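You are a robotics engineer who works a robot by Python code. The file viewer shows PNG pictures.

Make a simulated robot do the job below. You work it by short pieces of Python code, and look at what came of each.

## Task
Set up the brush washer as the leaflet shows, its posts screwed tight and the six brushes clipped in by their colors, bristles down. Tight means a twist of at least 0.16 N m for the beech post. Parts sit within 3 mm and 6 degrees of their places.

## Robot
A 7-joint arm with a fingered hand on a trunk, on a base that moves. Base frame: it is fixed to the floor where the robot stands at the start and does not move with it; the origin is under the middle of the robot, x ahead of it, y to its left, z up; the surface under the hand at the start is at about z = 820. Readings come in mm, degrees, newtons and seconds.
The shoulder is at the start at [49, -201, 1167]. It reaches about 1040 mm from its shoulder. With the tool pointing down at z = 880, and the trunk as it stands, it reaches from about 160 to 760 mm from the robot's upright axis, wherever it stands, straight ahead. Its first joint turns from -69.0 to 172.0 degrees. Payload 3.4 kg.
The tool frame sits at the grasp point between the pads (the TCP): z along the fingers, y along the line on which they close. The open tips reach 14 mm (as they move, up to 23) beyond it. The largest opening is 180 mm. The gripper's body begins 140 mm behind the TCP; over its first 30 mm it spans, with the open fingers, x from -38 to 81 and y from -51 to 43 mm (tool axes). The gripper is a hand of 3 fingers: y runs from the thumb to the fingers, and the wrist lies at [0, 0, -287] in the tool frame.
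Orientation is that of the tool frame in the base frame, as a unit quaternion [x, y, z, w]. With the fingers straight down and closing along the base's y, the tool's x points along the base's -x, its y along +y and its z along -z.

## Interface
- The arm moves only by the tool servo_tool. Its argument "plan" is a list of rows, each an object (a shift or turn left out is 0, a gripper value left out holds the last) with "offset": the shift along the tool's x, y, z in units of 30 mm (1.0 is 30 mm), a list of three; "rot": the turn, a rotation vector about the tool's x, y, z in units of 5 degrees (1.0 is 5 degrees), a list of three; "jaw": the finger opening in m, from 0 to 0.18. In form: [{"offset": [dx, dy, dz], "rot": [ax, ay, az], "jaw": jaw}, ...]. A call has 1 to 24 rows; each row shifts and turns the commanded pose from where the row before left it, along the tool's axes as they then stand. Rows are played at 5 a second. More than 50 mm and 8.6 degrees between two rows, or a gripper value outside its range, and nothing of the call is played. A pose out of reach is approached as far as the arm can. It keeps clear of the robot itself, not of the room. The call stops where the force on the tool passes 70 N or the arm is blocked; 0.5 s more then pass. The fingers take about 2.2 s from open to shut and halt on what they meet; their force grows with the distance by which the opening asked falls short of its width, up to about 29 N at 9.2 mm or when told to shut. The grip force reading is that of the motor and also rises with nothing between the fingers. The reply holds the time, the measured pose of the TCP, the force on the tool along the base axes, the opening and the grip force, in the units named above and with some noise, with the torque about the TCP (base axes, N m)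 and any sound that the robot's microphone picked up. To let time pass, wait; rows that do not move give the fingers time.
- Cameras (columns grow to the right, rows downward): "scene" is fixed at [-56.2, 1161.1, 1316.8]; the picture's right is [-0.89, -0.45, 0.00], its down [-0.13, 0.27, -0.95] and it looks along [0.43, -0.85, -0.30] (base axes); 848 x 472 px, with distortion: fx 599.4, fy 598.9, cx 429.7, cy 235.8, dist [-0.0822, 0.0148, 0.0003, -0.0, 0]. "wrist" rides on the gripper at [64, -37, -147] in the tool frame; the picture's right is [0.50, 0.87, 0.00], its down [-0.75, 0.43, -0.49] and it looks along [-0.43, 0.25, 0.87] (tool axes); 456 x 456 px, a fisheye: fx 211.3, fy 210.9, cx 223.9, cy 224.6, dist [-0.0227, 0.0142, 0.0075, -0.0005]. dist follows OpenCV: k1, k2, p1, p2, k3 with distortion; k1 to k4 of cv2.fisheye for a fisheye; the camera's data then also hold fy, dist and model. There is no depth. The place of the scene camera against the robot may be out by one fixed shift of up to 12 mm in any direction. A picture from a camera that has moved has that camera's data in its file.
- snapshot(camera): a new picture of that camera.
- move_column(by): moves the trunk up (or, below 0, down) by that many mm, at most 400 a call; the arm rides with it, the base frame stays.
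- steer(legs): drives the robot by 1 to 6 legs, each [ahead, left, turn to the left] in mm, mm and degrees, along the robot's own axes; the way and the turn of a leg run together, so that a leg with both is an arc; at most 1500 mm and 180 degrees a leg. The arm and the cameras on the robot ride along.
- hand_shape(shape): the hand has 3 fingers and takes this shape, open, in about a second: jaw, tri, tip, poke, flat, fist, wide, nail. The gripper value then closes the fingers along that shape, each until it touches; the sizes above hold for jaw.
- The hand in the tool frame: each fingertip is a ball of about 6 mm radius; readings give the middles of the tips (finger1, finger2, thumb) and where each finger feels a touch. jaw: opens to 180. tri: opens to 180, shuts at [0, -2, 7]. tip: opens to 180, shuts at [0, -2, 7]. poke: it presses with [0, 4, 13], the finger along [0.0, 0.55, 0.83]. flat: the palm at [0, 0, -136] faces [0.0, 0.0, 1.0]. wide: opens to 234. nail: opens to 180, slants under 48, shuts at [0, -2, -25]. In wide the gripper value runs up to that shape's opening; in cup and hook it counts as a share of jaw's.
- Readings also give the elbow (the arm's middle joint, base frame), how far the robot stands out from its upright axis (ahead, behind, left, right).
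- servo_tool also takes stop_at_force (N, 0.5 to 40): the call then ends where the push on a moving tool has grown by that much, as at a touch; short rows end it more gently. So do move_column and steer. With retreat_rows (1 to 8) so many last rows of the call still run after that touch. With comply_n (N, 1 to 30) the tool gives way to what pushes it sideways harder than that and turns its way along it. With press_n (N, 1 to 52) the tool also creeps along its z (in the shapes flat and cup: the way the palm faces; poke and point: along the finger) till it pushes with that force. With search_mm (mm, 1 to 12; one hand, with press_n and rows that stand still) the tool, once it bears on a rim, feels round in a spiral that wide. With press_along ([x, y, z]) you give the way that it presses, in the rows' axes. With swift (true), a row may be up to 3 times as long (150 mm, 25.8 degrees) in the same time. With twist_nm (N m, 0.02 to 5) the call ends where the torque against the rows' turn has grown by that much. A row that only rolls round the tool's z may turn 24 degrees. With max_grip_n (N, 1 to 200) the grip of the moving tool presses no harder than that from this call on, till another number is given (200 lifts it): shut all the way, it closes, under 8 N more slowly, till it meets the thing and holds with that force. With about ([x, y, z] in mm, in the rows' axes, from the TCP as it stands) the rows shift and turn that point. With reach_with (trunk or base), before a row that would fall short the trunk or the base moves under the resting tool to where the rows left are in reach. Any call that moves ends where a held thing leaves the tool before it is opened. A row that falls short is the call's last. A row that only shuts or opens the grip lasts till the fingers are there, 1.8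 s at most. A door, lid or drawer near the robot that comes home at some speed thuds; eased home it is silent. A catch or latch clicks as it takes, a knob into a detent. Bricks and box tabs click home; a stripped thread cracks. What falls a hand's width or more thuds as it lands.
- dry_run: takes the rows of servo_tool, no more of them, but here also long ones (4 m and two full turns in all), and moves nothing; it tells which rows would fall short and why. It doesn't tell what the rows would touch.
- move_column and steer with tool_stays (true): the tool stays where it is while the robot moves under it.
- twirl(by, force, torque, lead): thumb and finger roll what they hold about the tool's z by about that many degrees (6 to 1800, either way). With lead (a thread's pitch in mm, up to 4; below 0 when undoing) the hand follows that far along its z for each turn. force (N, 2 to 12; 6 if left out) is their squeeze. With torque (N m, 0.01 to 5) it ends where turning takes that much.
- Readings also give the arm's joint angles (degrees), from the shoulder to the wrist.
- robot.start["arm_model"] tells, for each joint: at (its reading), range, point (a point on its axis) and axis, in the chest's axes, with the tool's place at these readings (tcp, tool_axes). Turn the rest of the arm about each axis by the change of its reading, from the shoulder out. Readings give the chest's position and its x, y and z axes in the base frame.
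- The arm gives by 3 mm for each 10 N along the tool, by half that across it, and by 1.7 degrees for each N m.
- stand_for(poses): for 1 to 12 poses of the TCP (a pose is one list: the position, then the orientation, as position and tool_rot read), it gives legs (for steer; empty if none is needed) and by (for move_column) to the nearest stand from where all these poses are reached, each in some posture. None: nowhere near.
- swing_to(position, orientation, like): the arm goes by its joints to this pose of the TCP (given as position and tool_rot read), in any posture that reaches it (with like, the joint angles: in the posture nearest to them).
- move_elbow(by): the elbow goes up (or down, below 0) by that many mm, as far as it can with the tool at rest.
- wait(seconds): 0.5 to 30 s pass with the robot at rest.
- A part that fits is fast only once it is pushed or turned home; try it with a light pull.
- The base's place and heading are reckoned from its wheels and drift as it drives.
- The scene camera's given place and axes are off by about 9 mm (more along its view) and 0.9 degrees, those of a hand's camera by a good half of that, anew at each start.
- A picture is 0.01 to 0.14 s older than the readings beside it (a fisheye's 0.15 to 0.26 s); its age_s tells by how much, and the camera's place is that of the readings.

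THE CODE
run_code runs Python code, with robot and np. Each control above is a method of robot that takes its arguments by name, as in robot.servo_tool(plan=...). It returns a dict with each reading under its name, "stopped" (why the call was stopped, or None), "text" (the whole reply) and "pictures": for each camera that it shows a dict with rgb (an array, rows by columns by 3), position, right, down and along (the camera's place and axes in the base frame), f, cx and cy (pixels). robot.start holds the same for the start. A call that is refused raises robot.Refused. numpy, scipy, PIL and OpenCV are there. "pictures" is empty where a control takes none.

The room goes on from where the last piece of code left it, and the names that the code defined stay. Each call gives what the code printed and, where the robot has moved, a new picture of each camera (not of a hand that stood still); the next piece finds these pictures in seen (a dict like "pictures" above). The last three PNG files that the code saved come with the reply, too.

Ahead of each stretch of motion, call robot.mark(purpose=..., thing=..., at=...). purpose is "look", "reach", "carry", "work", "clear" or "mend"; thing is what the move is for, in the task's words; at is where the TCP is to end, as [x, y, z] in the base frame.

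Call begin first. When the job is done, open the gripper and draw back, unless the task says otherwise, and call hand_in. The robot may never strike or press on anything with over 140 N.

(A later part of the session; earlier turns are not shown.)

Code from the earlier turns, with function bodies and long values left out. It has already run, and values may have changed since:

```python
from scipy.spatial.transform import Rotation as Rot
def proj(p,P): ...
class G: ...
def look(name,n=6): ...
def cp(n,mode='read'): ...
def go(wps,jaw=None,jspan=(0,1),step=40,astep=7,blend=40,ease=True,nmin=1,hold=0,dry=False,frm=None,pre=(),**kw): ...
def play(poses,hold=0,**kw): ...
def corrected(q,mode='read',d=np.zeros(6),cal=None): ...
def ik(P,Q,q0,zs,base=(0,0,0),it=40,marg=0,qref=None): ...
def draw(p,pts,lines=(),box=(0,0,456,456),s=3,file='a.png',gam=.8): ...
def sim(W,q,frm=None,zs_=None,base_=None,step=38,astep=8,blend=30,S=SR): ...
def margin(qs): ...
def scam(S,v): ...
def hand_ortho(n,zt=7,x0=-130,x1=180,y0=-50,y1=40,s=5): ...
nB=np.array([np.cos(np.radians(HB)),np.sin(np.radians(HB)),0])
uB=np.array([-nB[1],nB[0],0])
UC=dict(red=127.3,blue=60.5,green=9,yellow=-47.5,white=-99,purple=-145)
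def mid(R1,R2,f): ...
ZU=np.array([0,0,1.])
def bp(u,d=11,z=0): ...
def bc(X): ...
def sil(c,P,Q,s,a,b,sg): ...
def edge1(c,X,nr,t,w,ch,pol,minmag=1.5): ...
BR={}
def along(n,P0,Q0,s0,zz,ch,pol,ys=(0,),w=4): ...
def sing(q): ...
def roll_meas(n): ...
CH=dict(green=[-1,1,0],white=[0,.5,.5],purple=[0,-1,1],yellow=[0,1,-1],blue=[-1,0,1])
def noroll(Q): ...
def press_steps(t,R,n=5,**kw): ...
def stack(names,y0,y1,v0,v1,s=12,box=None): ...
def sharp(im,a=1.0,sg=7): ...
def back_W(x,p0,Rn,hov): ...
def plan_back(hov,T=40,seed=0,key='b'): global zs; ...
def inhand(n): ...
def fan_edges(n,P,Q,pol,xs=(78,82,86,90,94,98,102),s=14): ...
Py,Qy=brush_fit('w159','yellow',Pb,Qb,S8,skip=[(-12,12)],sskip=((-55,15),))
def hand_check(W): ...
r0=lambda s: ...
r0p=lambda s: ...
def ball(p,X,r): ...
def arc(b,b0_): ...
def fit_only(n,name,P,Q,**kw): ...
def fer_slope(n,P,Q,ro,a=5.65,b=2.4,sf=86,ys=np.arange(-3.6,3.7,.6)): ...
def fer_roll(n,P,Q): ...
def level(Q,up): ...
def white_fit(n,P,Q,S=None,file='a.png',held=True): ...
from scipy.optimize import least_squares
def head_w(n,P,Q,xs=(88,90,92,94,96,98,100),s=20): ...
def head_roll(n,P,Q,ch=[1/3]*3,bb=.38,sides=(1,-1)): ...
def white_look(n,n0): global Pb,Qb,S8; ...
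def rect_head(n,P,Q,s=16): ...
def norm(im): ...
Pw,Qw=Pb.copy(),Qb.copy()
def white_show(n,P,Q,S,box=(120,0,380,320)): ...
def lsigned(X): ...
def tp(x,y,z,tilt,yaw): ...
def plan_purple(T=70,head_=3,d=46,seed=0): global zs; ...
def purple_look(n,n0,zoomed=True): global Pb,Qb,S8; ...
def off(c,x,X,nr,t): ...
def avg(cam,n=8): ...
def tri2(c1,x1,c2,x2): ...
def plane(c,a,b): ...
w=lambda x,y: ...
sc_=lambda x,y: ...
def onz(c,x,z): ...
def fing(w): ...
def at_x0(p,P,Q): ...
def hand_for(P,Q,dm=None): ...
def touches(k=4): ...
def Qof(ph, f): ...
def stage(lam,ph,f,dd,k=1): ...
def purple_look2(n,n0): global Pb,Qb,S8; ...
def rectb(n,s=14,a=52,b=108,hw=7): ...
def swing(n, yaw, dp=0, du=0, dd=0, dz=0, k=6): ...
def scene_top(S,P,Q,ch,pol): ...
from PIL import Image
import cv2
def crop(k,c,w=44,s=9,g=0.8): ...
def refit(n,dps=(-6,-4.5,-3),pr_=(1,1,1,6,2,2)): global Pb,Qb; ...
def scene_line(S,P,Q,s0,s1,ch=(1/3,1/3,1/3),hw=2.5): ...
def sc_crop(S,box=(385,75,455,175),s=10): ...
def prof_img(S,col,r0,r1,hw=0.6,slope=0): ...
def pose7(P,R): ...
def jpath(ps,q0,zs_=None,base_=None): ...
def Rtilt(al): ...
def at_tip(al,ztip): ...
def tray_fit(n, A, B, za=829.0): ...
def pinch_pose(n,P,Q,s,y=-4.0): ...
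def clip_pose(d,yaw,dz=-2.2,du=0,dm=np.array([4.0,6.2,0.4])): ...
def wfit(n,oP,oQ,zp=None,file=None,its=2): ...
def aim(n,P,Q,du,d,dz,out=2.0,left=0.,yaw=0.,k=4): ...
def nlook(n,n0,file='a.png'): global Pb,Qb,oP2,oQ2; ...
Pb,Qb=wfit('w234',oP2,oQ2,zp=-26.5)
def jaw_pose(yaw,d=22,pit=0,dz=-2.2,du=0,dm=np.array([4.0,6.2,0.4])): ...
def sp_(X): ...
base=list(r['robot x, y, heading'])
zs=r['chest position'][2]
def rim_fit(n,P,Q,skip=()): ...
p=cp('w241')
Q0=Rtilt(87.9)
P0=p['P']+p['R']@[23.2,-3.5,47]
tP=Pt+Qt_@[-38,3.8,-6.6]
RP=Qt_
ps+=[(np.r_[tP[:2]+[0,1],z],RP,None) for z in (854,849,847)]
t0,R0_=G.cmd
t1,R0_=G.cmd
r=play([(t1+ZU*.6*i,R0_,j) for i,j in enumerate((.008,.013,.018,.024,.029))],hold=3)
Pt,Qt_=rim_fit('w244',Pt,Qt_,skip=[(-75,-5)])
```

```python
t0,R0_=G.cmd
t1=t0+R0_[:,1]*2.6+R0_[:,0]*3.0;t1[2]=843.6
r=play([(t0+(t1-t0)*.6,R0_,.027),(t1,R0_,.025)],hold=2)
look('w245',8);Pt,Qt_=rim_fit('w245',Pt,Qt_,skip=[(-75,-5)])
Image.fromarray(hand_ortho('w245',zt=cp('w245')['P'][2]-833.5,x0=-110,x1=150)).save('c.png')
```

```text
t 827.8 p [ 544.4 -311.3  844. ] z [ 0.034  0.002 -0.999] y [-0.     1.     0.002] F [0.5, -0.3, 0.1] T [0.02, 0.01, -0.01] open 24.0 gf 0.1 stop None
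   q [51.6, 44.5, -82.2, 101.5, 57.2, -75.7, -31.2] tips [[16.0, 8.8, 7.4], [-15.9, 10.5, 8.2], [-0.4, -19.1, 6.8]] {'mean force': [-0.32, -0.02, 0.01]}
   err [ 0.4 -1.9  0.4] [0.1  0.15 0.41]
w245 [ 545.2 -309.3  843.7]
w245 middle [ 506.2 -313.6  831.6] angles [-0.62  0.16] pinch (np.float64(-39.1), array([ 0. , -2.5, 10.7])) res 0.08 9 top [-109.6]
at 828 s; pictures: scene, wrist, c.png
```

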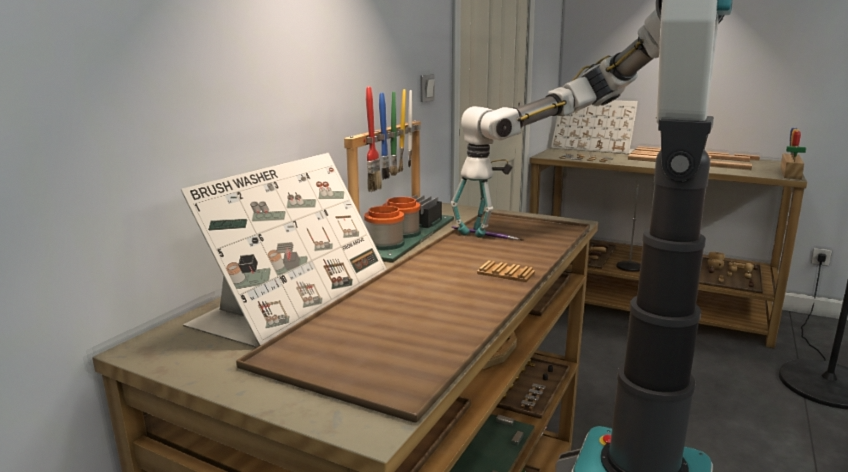

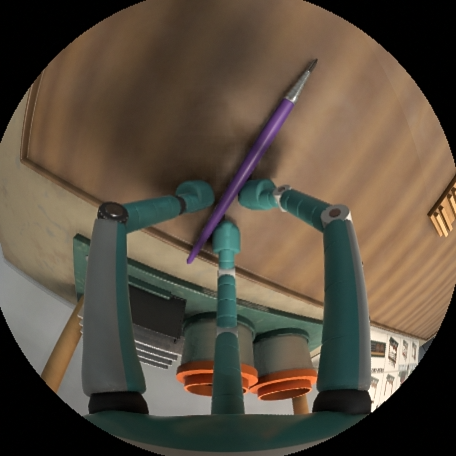

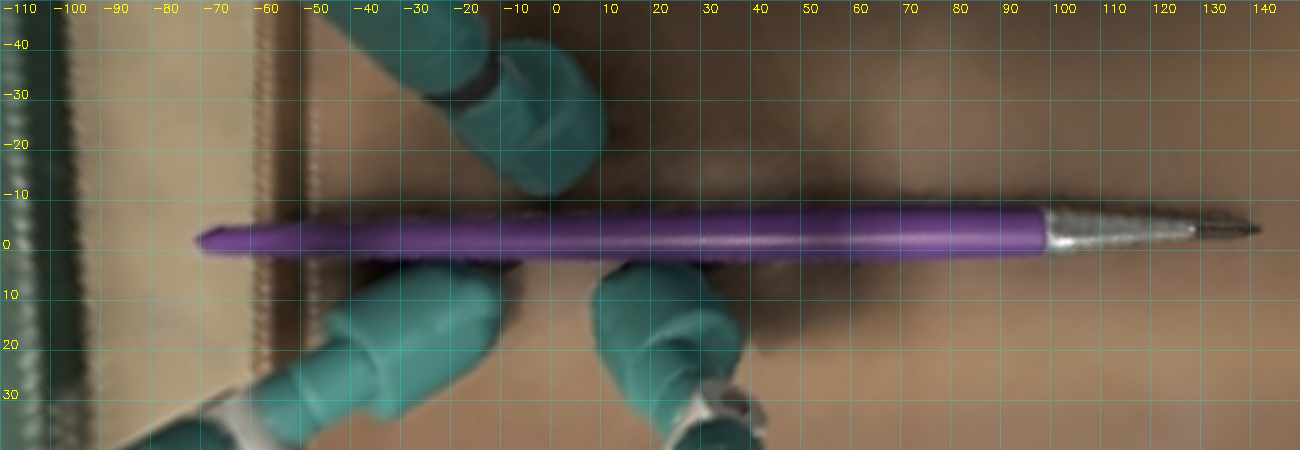

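```python
t0,R0_=G.cmd
t1=t0-ZU*1.1+R0_[:,1]*0.6
r=play([(t1,R0_,None),(t1,R0_,None),(t1,R0_,0.)],hold=4,max_grip_n=5)
look('w246',8)
Image.fromarray(hand_ortho('w246',zt=7,x0=-110,x1=150)).save('c.png')
```

```text
t 830.1 p [ 543.7 -309.5  842. ] z [ 0.034  0.002 -0.999] y [-0.     1.     0.002] F [0.2, -0.4, 0.0] T [0.04, 0.01, -0.01] open 7.0 gf 4.5 stop None
   q [51.5, 44.4, -82.2, 101.3, 57.1, -75.6, -31.1] tips [[5.8, 4.9, 7.0], [-4.6, 5.5, 6.5], [0.1, -12.2, 7.1]] {'mean force': [0.12, -0.25, 0.07], 'touch': [[5.7, 0.4, 6.2], [-3.9, 1.7, 7.1], [-0.2, -8.2, 7.0]]}
   err [-0.3 -0.7 -0.5] [0.1  0.15 0.41]
w246 [ 544.3 -308.6  842.7]
at 830 s; pictures: scene, wrist, c.png
```

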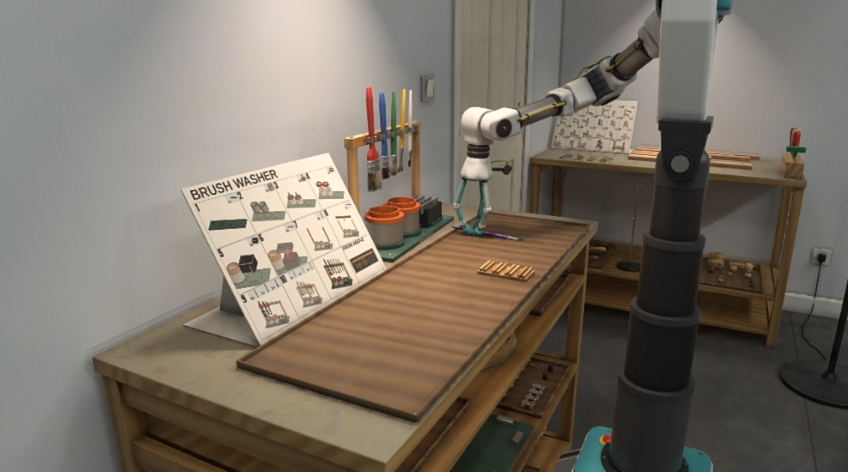

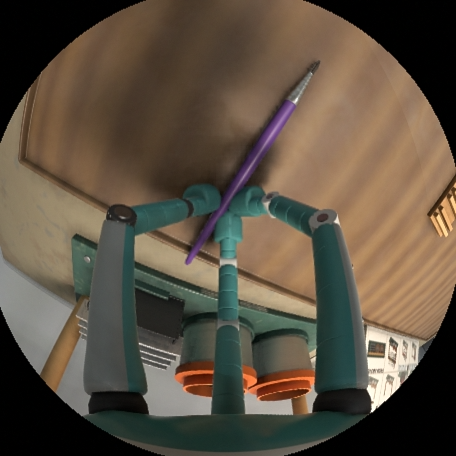

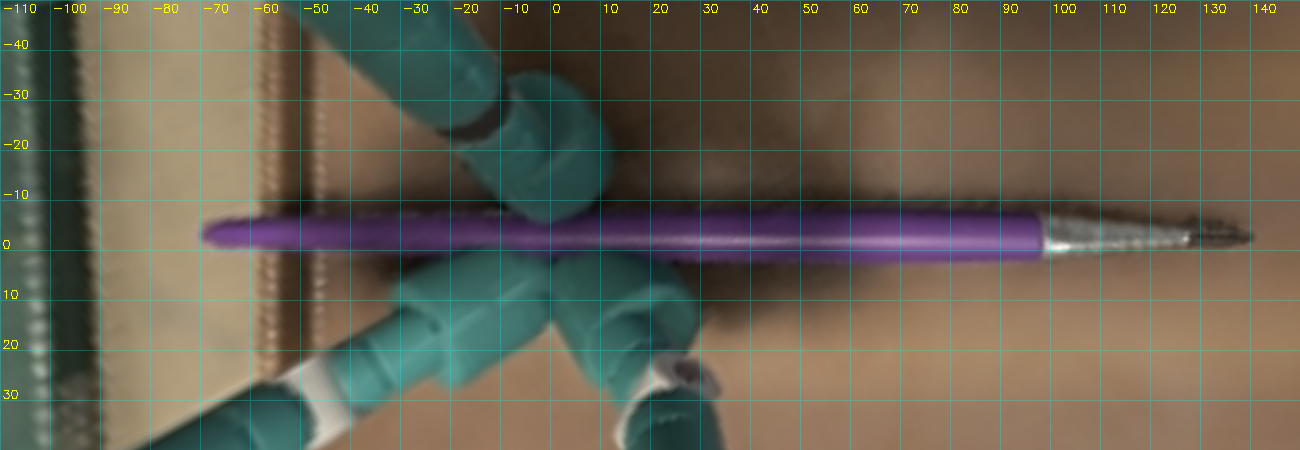

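```python
t0,R0_=G.cmd
robot.mark(purpose='carry',thing='purple brush',at=[float(t0[0]),float(t0[1]),858.])
r=play([(t0,R0_,0.),(t0+ZU*2,R0_,None),(t0+ZU*8,R0_,None),(t0+ZU*15,R0_,None)],hold=2,max_grip_n=11)
look('w247',10)
Image.fromarray(hand_ortho('w247',zt=7,x0=-110,x1=150)).save('c.png')
```

```text
t 831.4 p [ 545.1 -311.   858.1] z [ 0.034  0.002 -0.999] y [0.002 1.    0.002] F [0.1, 0.0, 0.4] T [0.01, 0.0, 0.02] open 7.9 gf 11.1 stop None
   q [52.4, 45.2, -81.5, 103.0, 58.0, -77.1, -30.9] tips [[4.9, 4.6, 6.3], [-2.7, 3.4, 6.0], [0.1, -11.0, 7.7]] {'mean force': [-0.23, -0.5, 0.06], 'touch': [[3.4, 2.5, 6.3], [-1.1, 2.0, 5.8], [0.0, -7.9, 6.8]]}
   err [ 1.1 -2.2  0.6] [0.1  0.15 0.3 ]
w247 [ 545.8 -310.5  857.2]
at 831 s; pictures: scene, wrist, c.png
```

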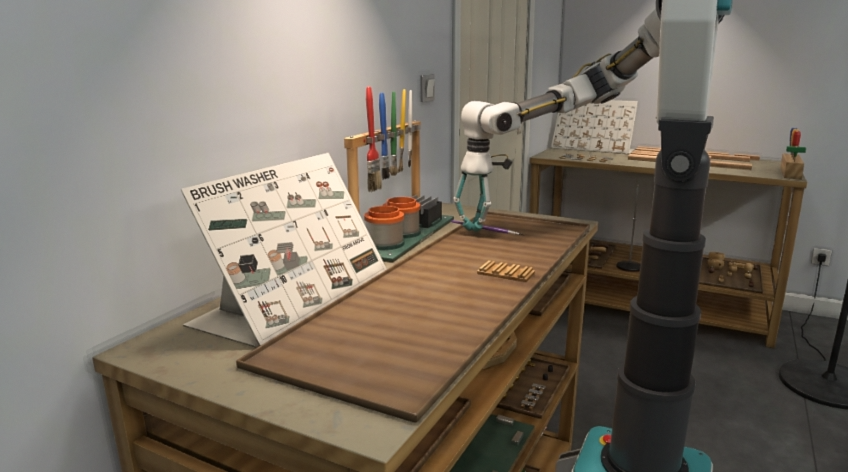

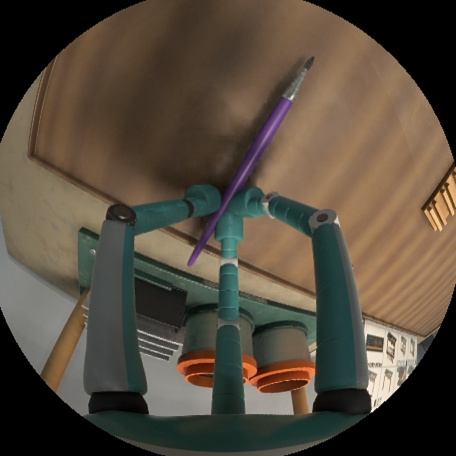

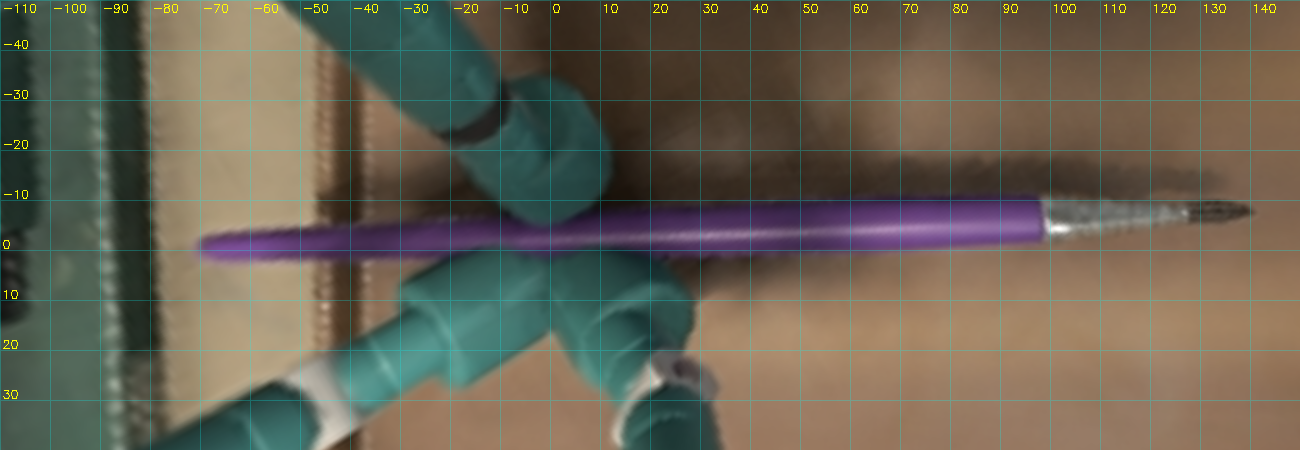

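```python
xh=np.array([1,-.034,.005]);xh/=np.linalg.norm(xh);yh=np.cross([0,0,1.],xh);yh/=np.linalg.norm(yh)
oQ2=np.stack([xh,yh,np.cross(xh,yh)],1);oP2=np.array([38.8,-4.0,6.9])
tC,RC=clip_pose(52,15,dm=np.array([4.5,6.0,0.]))
print(tC,RC.round(3))
t0,R0_=G.cmd
WC=[(t0+[0,-2,50],mid(R0_,RC,.04)),(np.array([600,-345,1060.]),mid(R0_,RC,.6)),(tC-nB*45,RC),(tC,RC)]
ps,qs,e=sim(WC,G.last['joint angles'],step=38,astep=7.5)
for a,q in zip(ps,qs[1:]): print(a[0].round(),np.round(bc(a[0]+a[1]@(oP2-oQ2[:,0]*107))),(a[0]+a[1]@(oP2+oQ2[:,0]*104)).round(),q.round())
print(e,margin(qs))
for y in (50,55,60):
    go(WC+[clip_pose(36,y,dm=np.array([4.5,6.0,0.])),clip_pose(17,y,dm=np.array([4.5,6.0,0.]))],step=38,astep=7.5,blend=10,dry=True)
q=qs[-1]
for y in range(20,61,5): q,e=ik(*clip_pose(20,y),q,zs,base);print(y,q.round(),round(e,1),sing(q))
```

```text
[ 715.78452609 -373.16689962 1135.54750828] [[-0.016 -0.327  0.945]
 [ 0.03   0.944  0.327]
 [-0.999  0.034 -0.005]]
[ 544. -310.  877.] [ -80.  163. -224.] [ 402. -317.  861.] [ 53.  46. -81. 106.  58. -78. -29.]
[ 546. -312.  909.] [ -82.  160. -187.] [ 406. -320.  883.] [ 54.  50. -80. 111.  56. -78. -28.]
[ 553. -317.  933.] [ -86.  154. -156.] [ 417. -327.  892.] [ 53.  53. -79. 117.  50. -74. -26.]
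[ 561. -321.  955.] [ -90.  148. -126.] [ 431. -333.  897.] [ 51.  57. -79. 121.  44. -70. -25.]
[ 569. -326.  976.] [-94. 144. -97.] [ 447. -339.  903.] [ 49.  61. -78. 125.  36. -65. -23.]
[ 577. -331.  998.] [-99. 139. -67.] [ 465. -344.  911.] [ 46.  65. -77. 127.  28. -59. -21.]
[ 585. -336. 1020.] [-104.  136.  -39.] [ 484. -349.  919.] [ 43.  68. -76. 128.  20. -53. -18.]
[ 593. -341. 1042.] [-109.  134.  -10.] [ 505. -354.  929.] [ 39.  70. -74. 128.   9. -47. -13.]
[ 603. -346. 1061.] [-114.  131.   15.] [ 530. -358.  939.] [ 35.  72. -72. 126.  -2. -40.  -7.]
[ 616. -352. 1077.] [-121.  125.   36.] [ 558. -362.  947.] [ 30.  73. -68. 122. -16. -34.   2.]
[ 631. -359. 1093.] [-129.  118.   55.] [ 589. -367.  956.] [ 23.  72. -60. 116. -32. -28.  14.]
[ 645. -365. 1108.] [-136.  112.   74.] [ 620. -371.  967.] [ 15.  69. -49. 110. -51. -21.  28.]
[ 659. -371. 1123.] [-144.  107.   91.] [ 651. -374.  980.] [  7.  62. -33. 103. -78. -13.  49.]
[ 679. -375. 1133.] [-150.   92.  103.] [ 684. -376.  990.] [  12.   62.  -34.   98. -102.  -14.   73.]
[ 703. -374. 1136.] [-151.   70.  105.] [ 710. -374.  993.] [  18.   60.  -38.   94. -107.  -14.   79.]
[ 716. -373. 1136.] [-151.   57.  105.] [ 723. -374.  993.] [  21.   59.  -40.   92. -109.  -13.   81.]
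0.26706709046264315 [73. 68. 66. 16. 55. 37. 91.]
21 every row is in reach
22 every row is in reach
22 every row is in reach
20 [  41.   62.  -60.   85. -126.  -17.  107.] 0.1 (16.7, np.float64(49.8))
25 [  51.   63.  -71.   82. -136.  -21.  121.] 0.2 (21.3, np.float64(61.1))
30 [  58.   63.  -79.   79. -145.  -27.  133.] 0.1 (26.6, np.float64(74.2))
35 [  63.   62.  -84.   75. -152.  -33.  141.] 0.2 (32.6, np.float64(88.4))
40 [  66.   60.  -87.   70. -157.  -39.  148.] 0.2 (39.4, np.float64(99.3))
45 [  68.   58.  -89.   64. -162.  -47.  153.] 0.3 (46.8, np.float64(93.4))
50 [  70.   54.  -92.   56. -164.  -55.  156.] 0.1 (55.4, np.float64(82.1))
55 [  73.   50.  -96.   46. -164.  -65.  158.] 0.1 (65.1, np.float64(67.7))
60 [  74.   43.  -99.   33. -164.  -76.  160.] 0.1 (76.4, np.float64(46.9))
at 831 s; pictures: scene, wrist
```

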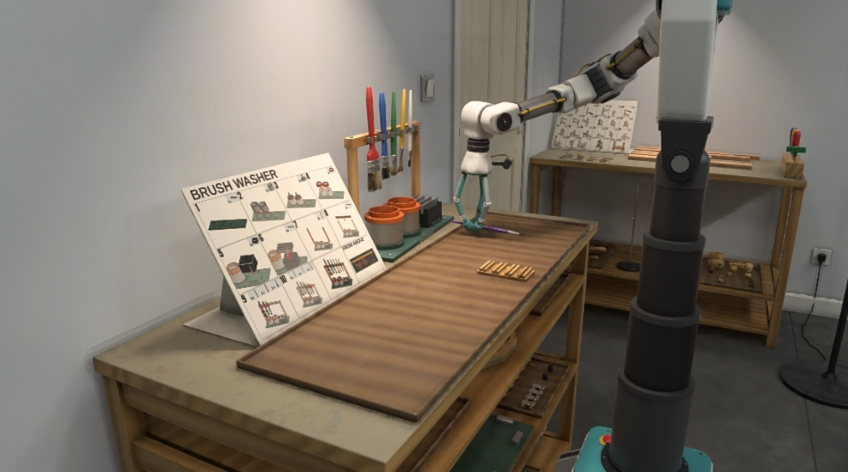

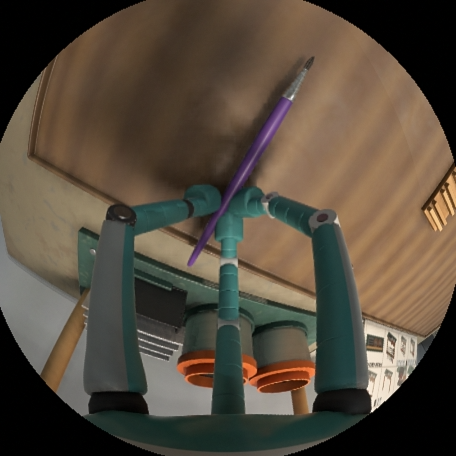

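```python
tC,RC=clip_pose(50,20,dm=np.array([4.5,6.0,0.]));_,RC2=clip_pose(50,8)
WC=[(t0+[0,-2,50],mid(R0_,RC2,.04)),(np.array([600,-345,1060.]),mid(R0_,RC2,.65)),(tC-nB*50,RC2),(tC,RC)]
robot.mark(purpose='carry',thing='purple brush',at=[float(x) for x in tC])
r=go(WC,step=34,astep=6,blend=30,hold=2)
print(r.get('heard'))
look('w248',16);S8=avg('scene',16)
G.D['w248']=G.D['w238'].copy();p=cp('w248')
Lb=[[bp(u,d,z) for u in np.linspace(-200,200,40)] for d,z in((11,11),(11,-11),(-11,-11))]+[[bp(-200,d,z) for d,z in((11,11),(11,-11),(-11,-11))]]+[[bp(UC[k]+sg*10.2,30,z) for z in(-7,7)] for sg in(1,-1) for k in('purple','white')]
Lb+=[[p['P']+p['R']@(oP2+oQ2[:,0]*s_) for s_ in np.linspace(-107,103.3,20)]]
draw(p,[],Lb,box=(110,20,400,330),s=4,file='a.png')
```

```text
t 836.4 p [ 716.2 -376.7 1134.9] z [ 0.912  0.409 -0.005] y [-0.409  0.912  0.036] F [0.8, 0.4, -0.6] T [0.0, -0.01, -0.04] open 7.5 gf 11.0 stop None
   q [38.2, 66.1, -61.3, 90.0, -117.0, -19.3, 98.4] tips [[4.9, 4.0, 5.6], [-2.7, 3.4, 6.0], [0.1, -11.0, 7.7]] {'mean force': [-0.22, 0.03, -0.25], 'touch': [None, [-0.8, 2.0, 6.1], [0.6, -7.2, 6.8]]}
   err [-1.6 -3.  -0.6] [0.09 0.06 0.06]
None
w248 [ 717.1 -375.  1133.4]
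at 836 s; pictures: scene, wrist, a.png
```

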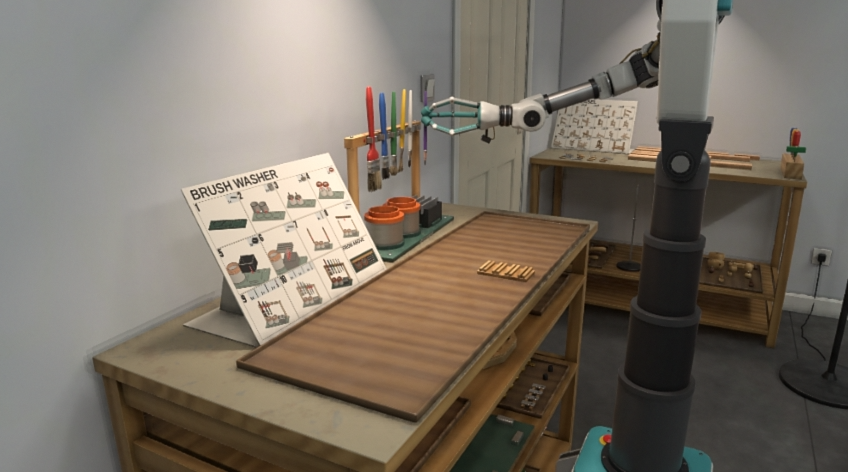

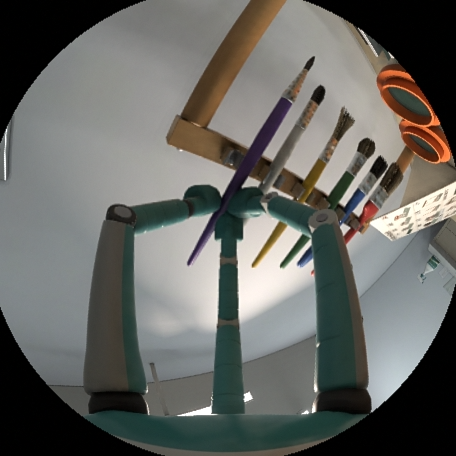

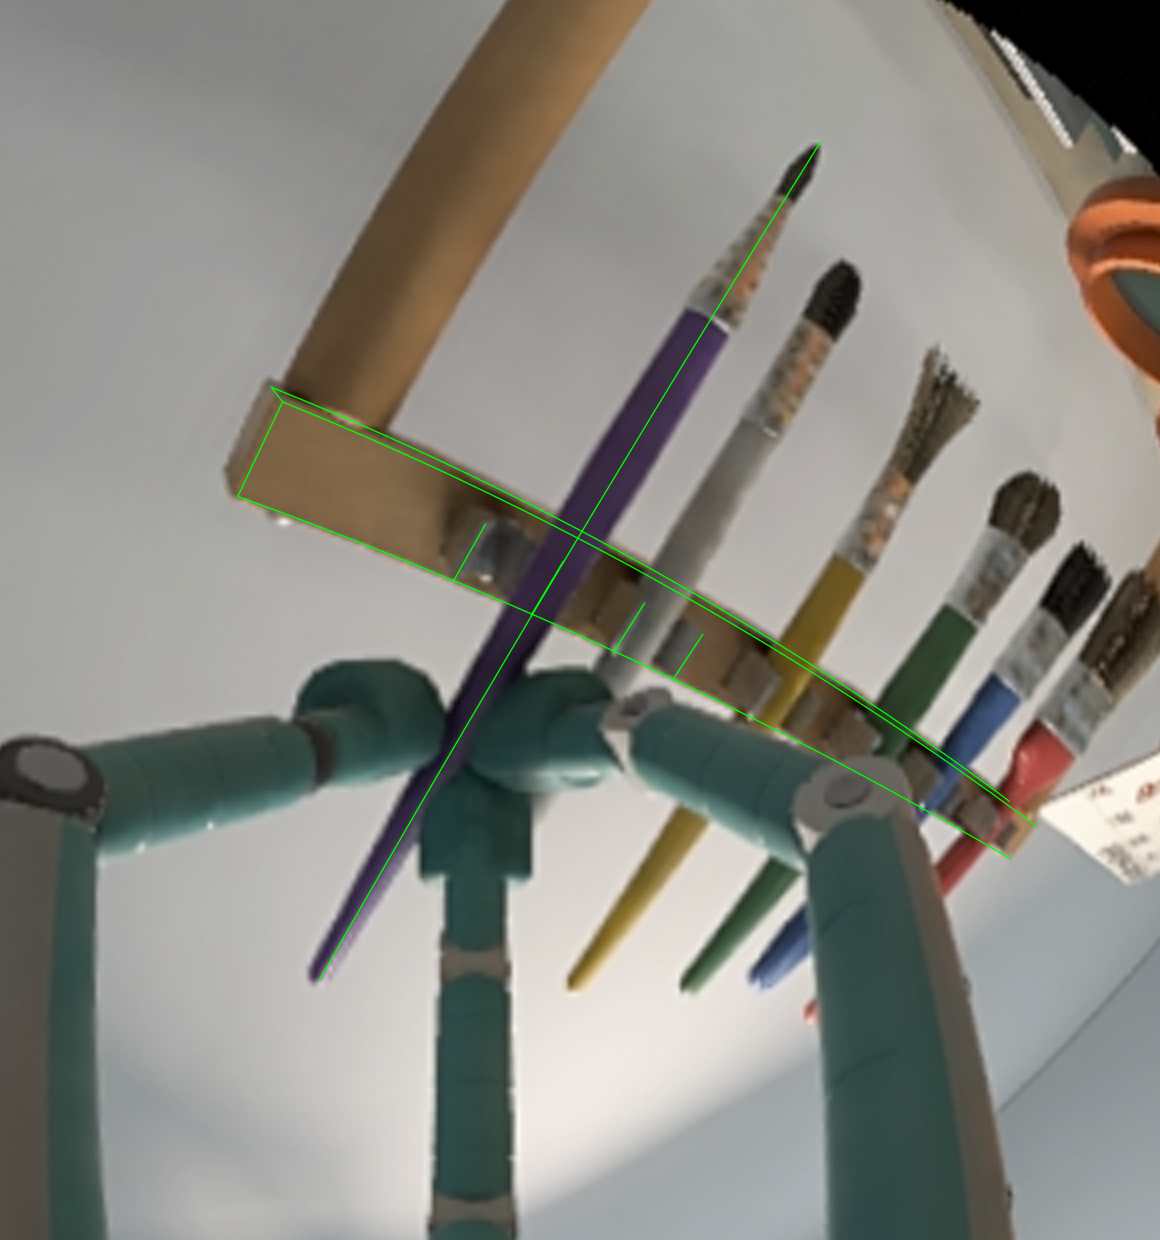

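```python
POST=np.array([782.2,-403.4]);QZ=np.stack([-ZU,uB,nB],1)
rad=lambda k,s:np.interp(s,BR[k]['s'],BR[k]['a'])
def px_res(c,X,t,e):
    m=proj(c,np.array([X,X+t]));d=m[1]-m[0];d/=np.linalg.norm(d);v=np.array(e)-m[0];return d[0]*v[1]-d[1]*v[0]
def jl(n,D0,S=None,box=(110,20,400,330),file='a.png',zp=6.6,ztol=.7,wsil=True,psk=((-66,-8),),free=False,ssk=(-75,14)):
    global Pb,Qb,oP2,oQ2
    q=G.pics[n];D0=np.array(D0[:6],float)
    def brush(x,p):
        Qh=Rot.from_rotvec(np.radians([0,x[9],x[10]])).as_matrix()@oQ2
        pin=np.array([0,x[7],x[8]]);return p['P']+p['R']@(pin+Qh[:,0]*x[6]),p['R']@Qh
    s0=oP2[0]/oQ2[0,0];pin0=oP2-oQ2[:,0]*s0
    x=np.r_[D0,s0,pin0[1],pin0[2],0,0,12.2,0,0];c=scam(S,G.sv) if S is not None else None
    def feats(x):
        p=corrected(q,'read',x[:6]);P,Q=brush(x,p);F=[]
        for z in np.arange(965,1080,12):
            for sg in(1,-1): X,nr=sil(p,np.r_[POST,z],QZ,0,x[11],x[11],sg);F.append(('post',p,X,nr,ZU,[1,0,-1],-1))
        for u in (-197,-193,-176,-172,-168,-164): F.append(('beam',p,bp(u,11,11),ZU,uB,[1,0,-1],-1))
        for z in (-7,-3,1,5):
            far=(p['position']-bp(-200,0,0))@uB<0
            F.append(('end',p,bp(-200,-11 if far else 11,z),nB if far else -uB,ZU,[1,0,-1],-1))
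        for s in (22,28,34,40):
            for sg in(1,-1): X,nr=sil(p,Py,Qy,s,rad('yellow',s),rad('yellow',s),sg);F.append(('yellow',p,X,nr,Qy[:,0],CH['yellow'],-1))
        for y in (-1,0,1): F.append(('wend',p,Pw+Qw@[106.3,y*.5,0],Qw[:,0],np.cross(Qw[:,0],Pw-p['position'])/np.linalg.norm(np.cross(Qw[:,0],Pw-p['position'])),[1/3]*3,1))
        v=p['position']-Py;v-=Qy[:,0]*(v@Qy[:,0]);v/=np.linalg.norm(v);t=np.cross(Qy[:,0],v)
        for y in (-1.5,0,1.5): F.append(('yfer',p,Py+Qy[:,0]*44.6+v*5.6+t*y,Qy[:,0],t,CH['yellow'],-1))
        for s in (-98,-92,-86,-80,-74,-68,16,22,28,34,40,46,52,56):
            if any(a<s<b for a,b in psk): continue
            for sg in(1,-1): X,nr=sil(p,P,Q,s,rad('purple',s)+x[12],rad('purple',s)+x[12],sg);F.append(('purple',p,X,nr,Q[:,0],CH['purple'],-1))
        v=p['position']-P;v-=Q[:,0]*(v@Q[:,0]);v/=np.linalg.norm(v);t=np.cross(Q[:,0],v)
        for y in (-1.5,0,1.5): F.append(('pfer',p,P+Q[:,0]*59.1+v*4.4+t*y,Q[:,0],t,CH['purple'],-1))
        for y in (-.6,0,.6): F.append(('pfe2',p,P+Q[:,0]*88.4+v*1.8+t*y,Q[:,0],t,[1/3]*3,-1))
        F.append(('ptop',p,P-Q[:,0]*107,-Q[:,0],t,CH['purple'],-1))
        if c is not None:
            for s in (-96,-88,-80,18,26,34,42,50):
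                if ssk[0]<s<ssk[1]: continue
                for sg in(1,-1): X,nr=sil(c,P,Q,s,rad('purple',s)+x[13],rad('purple',s)+x[13],sg);F.append(('sp',c,X,nr,Q[:,0],CH['purple'],-1))
        return F
    for w in (4,2.2,1.6):
        F=feats(x);E=[edge1(f[1],f[2],f[3],f[4],w+(2.5 if f[0]=='sp' else 0),f[5],f[6]) for f in F]
        def res(x):
            o=[px_res(f[1],f[2],f[4],e)/(.35 if f[0]!='ptop' else .7) for f,e in zip(feats(x),E) if e is not None]
            return np.r_[o,(x[:3]-D0[:3])/1.5,(x[3:6]-D0[3:6])/.2,(x[8]-zp)/ztol,(x[7]+3.2)/(2 if not free else 50),x[12]/.3,x[13]/1.5]
        sol=least_squares(res,x,loss='soft_l1');x=sol.x
    G.D[n]=x[:6].copy();p=cp(n);Pb,Qb=brush(x,p);F=feats(x)
    oP2,oQ2=p['R'].T@(Pb-p['P']),p['R'].T@Qb
    st={}
    for f,e in zip(F,E):
        if e is not None: st.setdefault(f[0],[]).append(px_res(f[1],f[2],f[4],e))
    print(n,'D',x[:6].round(2),'pinch s,y,z',x[6:9].round(1),'in-hand deg',np.degrees([oQ2[1,0],oQ2[2,0]]).round(1),'post r',x[11].round(1),{k:(len(v),round(float(np.median(np.abs(v))),2)) for k,v in st.items()})
    print('   du,d,dz',np.round(bc(Pb)-np.array([UC['purple'],0,0]),2),'tip out/left deg',np.degrees([-Qb[:,0]@nB,Qb[:,0]@uB]).round(1),'yaw',np.degrees(np.arctan2(p['R'][:,2]@uB,p['R'][:,2]@nB)).round(1))
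    if file:
        rp=lambda s:rad('purple',s)
        L=[[sil(p,Pb,Qb,s,rp(s),rp(s),sg)[0] for s in np.linspace(-107,88.4,30)] for sg in(1,-1)]+[[bp(u,d,z) for u in np.linspace(-200,100,40)] for d,z in((11,11),(11,-11))]+[[bp(UC['purple']+sg*10.2,30,z) for z in(-7,7)] for sg in(1,-1)]
        draw(p,[e for f,e in zip(F,E) if e is not None and f[0]!='sp'],L,box=box,s=4,file=file)
        if c is not None:
            a=np.array(Image.open(file));bx=(395,78,445,172);s_=13;im=np.array(sc_crop(S,bx,s_));im=(np.clip(im/220.,0,1)**.8*255).astype(np.uint8)
            for sg in(1,-1):
                pts=(proj(c,np.array([sil(c,Pb,Qb,s,rp(s),rp(s),sg)[0] for s in np.linspace(-107,88.4,30)]))-bx[:2]+.5)*s_;cv2.polylines(im,[pts.round().astype(np.int32)],False,(0,255,0),1)
            W=Image.new('RGB',(a.shape[1]+im.shape[1],max(a.shape[0],im.shape[0])));W.paste(Image.fromarray(a),(0,0));W.paste(Image.fromarray(im),(a.shape[1],0));W.save(file)
jl('w248',G.D['w238'],None,file=None)
jl('w248',G.D['w238'],S8)
```

```text
w248 D [ 6.42  7.84 -0.85  0.04  0.06  0.14] pinch s,y,z [37.5 -3.   6.3] in-hand deg [-2.1 -0.7] post r 12.7 {'post': (20, 0.22), 'beam': (6, 0.18), 'end': (3, 0.19), 'yellow': (8, 0.23), 'wend': (3, 0.23), 'yfer': (3, 0.31), 'purple': (28, 0.17), 'pfer': (3, 0.09), 'pfe2': (3, 0.01), 'ptop': (1, 0.29)}
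   du,d,dz [-1.47 49.84 -3.09] tip out/left deg [ 0.9 -0.4] yaw 20.2
w248 D [ 6.76  7.78 -0.86  0.02 -0.01  0.42] pinch s,y,z [38.3 -2.9  6.9] in-hand deg [-1.8  0.6] post r 12.7 {'post': (20, 0.14), 'beam': (6, 0.17), 'end': (3, 0.3), 'yellow': (8, 0.23), 'wend': (3, 0.08), 'yfer': (3, 0.23), 'purple': (28, 0.11), 'pfer': (3, 0.35), 'pfe2': (3, 0.65), 'ptop': (1, 0.29), 'sp': (16, 0.34)}
   du,d,dz [-0.75 48.21 -3.91] tip out/left deg [-0.3  0.3] yaw 20.5
at 836 s; pictures: a.png
```

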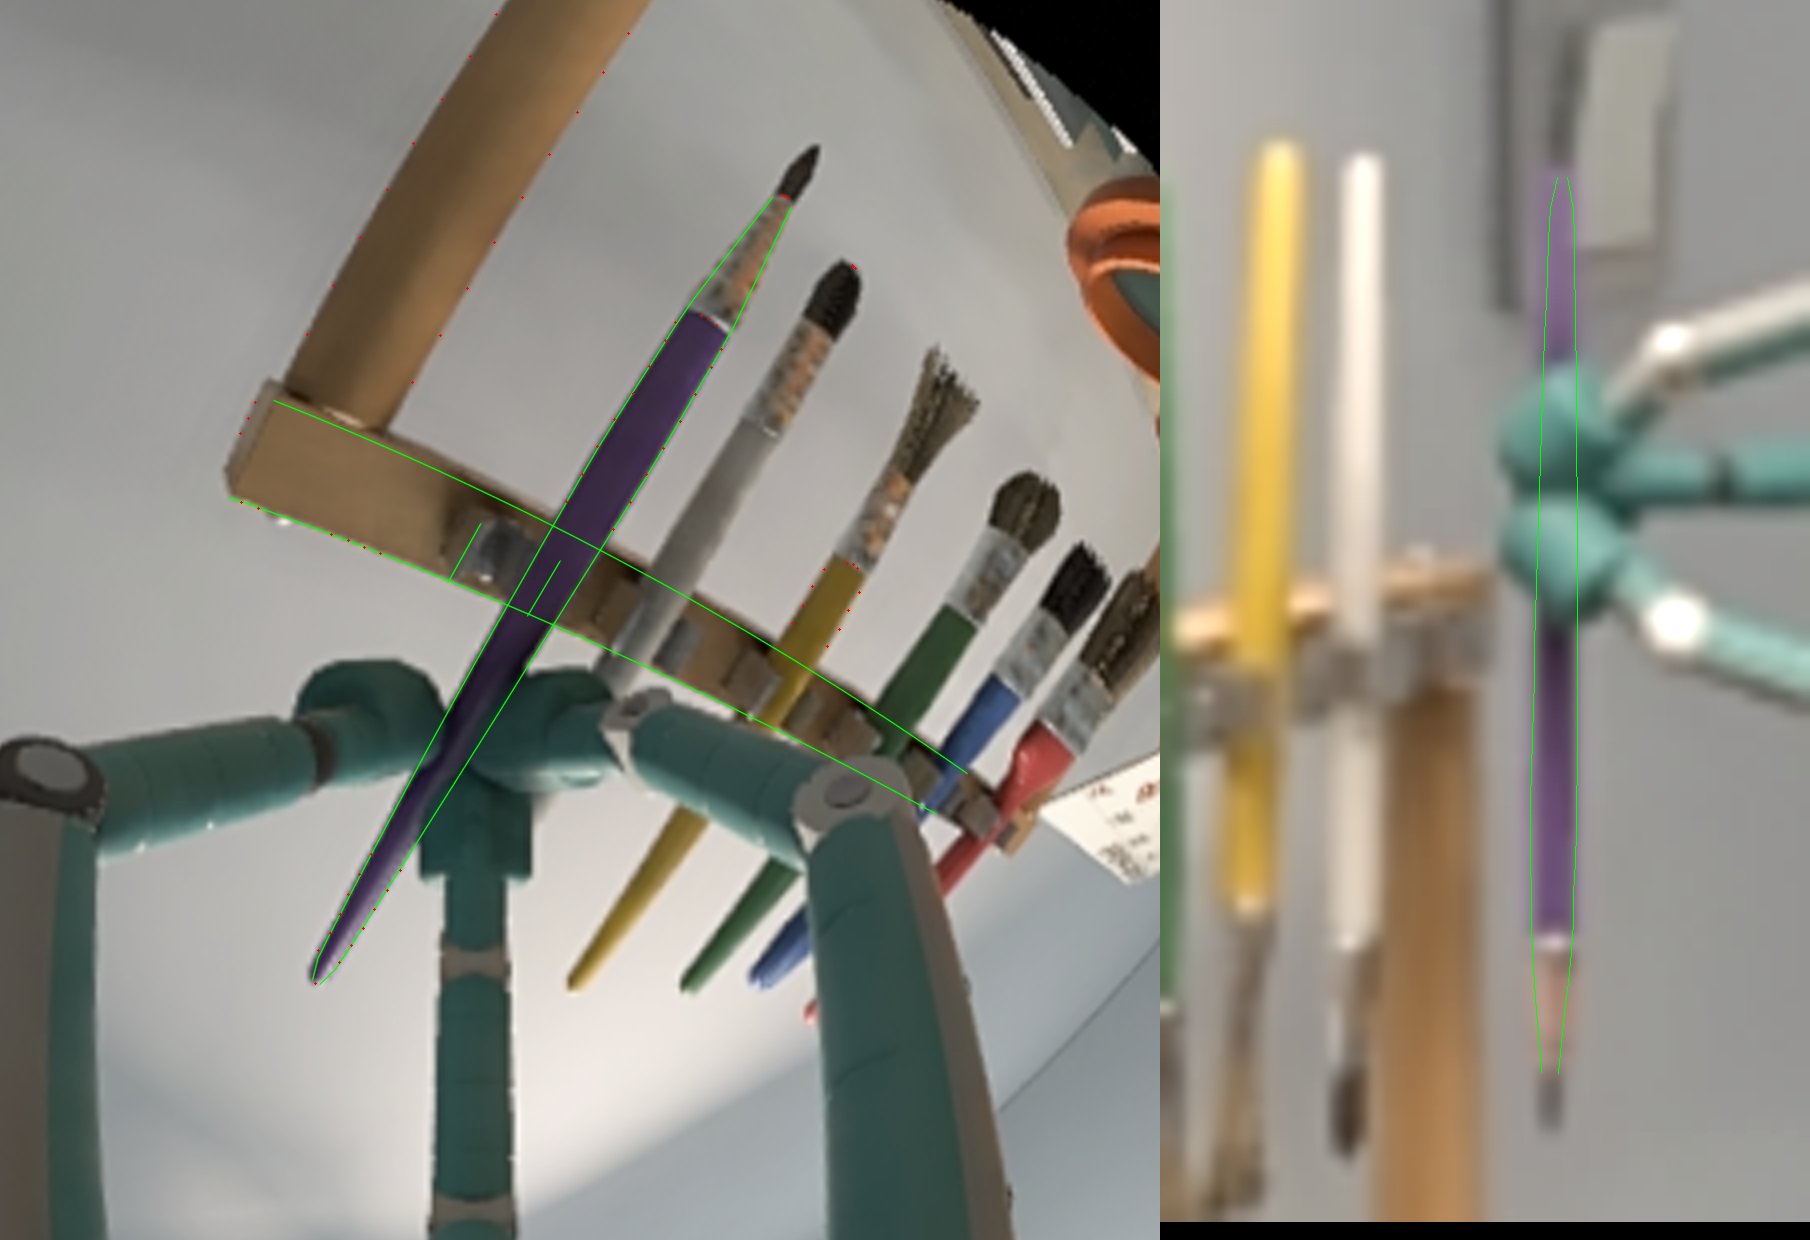

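```python
ps=aim('w248',Pb,Qb,0.2,40,-2.2,out=0,left=0,yaw=34.5,k=9)
robot.mark(purpose='carry',thing='purple brush',at=[float(x) for x in ps[-1][0]+nB*18])
r=play(ps,hold=2,max_grip_n=18)
look('w249',16);S8=avg('scene',16)
jl('w249',G.D['w248'],S8)
```

```text
t 839.0 p [ 727.9 -376.9 1136.6] z [ 0.518  0.855 -0.011] y [-0.855  0.518  0.032] F [-1.1, 0.4, -0.2] T [0.01, -0.01, 0.0] open 7.9 gf 18.0 stop None
   q [76.1, 55.0, -101.7, 56.0, -160.6, -61.1, 154.8] tips [[5.8, 3.9, 5.4], [-2.7, 3.4, 6.0], [0.1, -11.0, 7.7]] {'mean force': [0.01, -0.55, -0.09], 'touch': [None, None, [0.7, -8.3, 6.6]]}
   err [ 0.4 -0.8 -0.7] [0.07 0.05 0.19]
w249 [ 726.8 -375.4 1136. ]
w249 D [ 5.96  8.31 -0.22  0.02 -0.33  0.83] pinch s,y,z [37.6 -2.8  6.7] in-hand deg [-2.4 -1.3] post r 12.7 {'post': (16, 0.03), 'beam': (6, 0.13), 'end': (4, 0.19), 'yellow': (8, 0.17), 'wend': (3, 0.33), 'yfer': (3, 0.44), 'purple': (28, 0.17), 'pfer': (3, 0.05), 'pfe2': (3, 0.02), 'ptop': (1, 0.17), 'sp': (16, 0.09)}
   du,d,dz [ 1.69 39.86 -0.39] tip out/left deg [ 0.3 -2. ] yaw 55.5
at 839 s; pictures: scene, wrist, a.png
```

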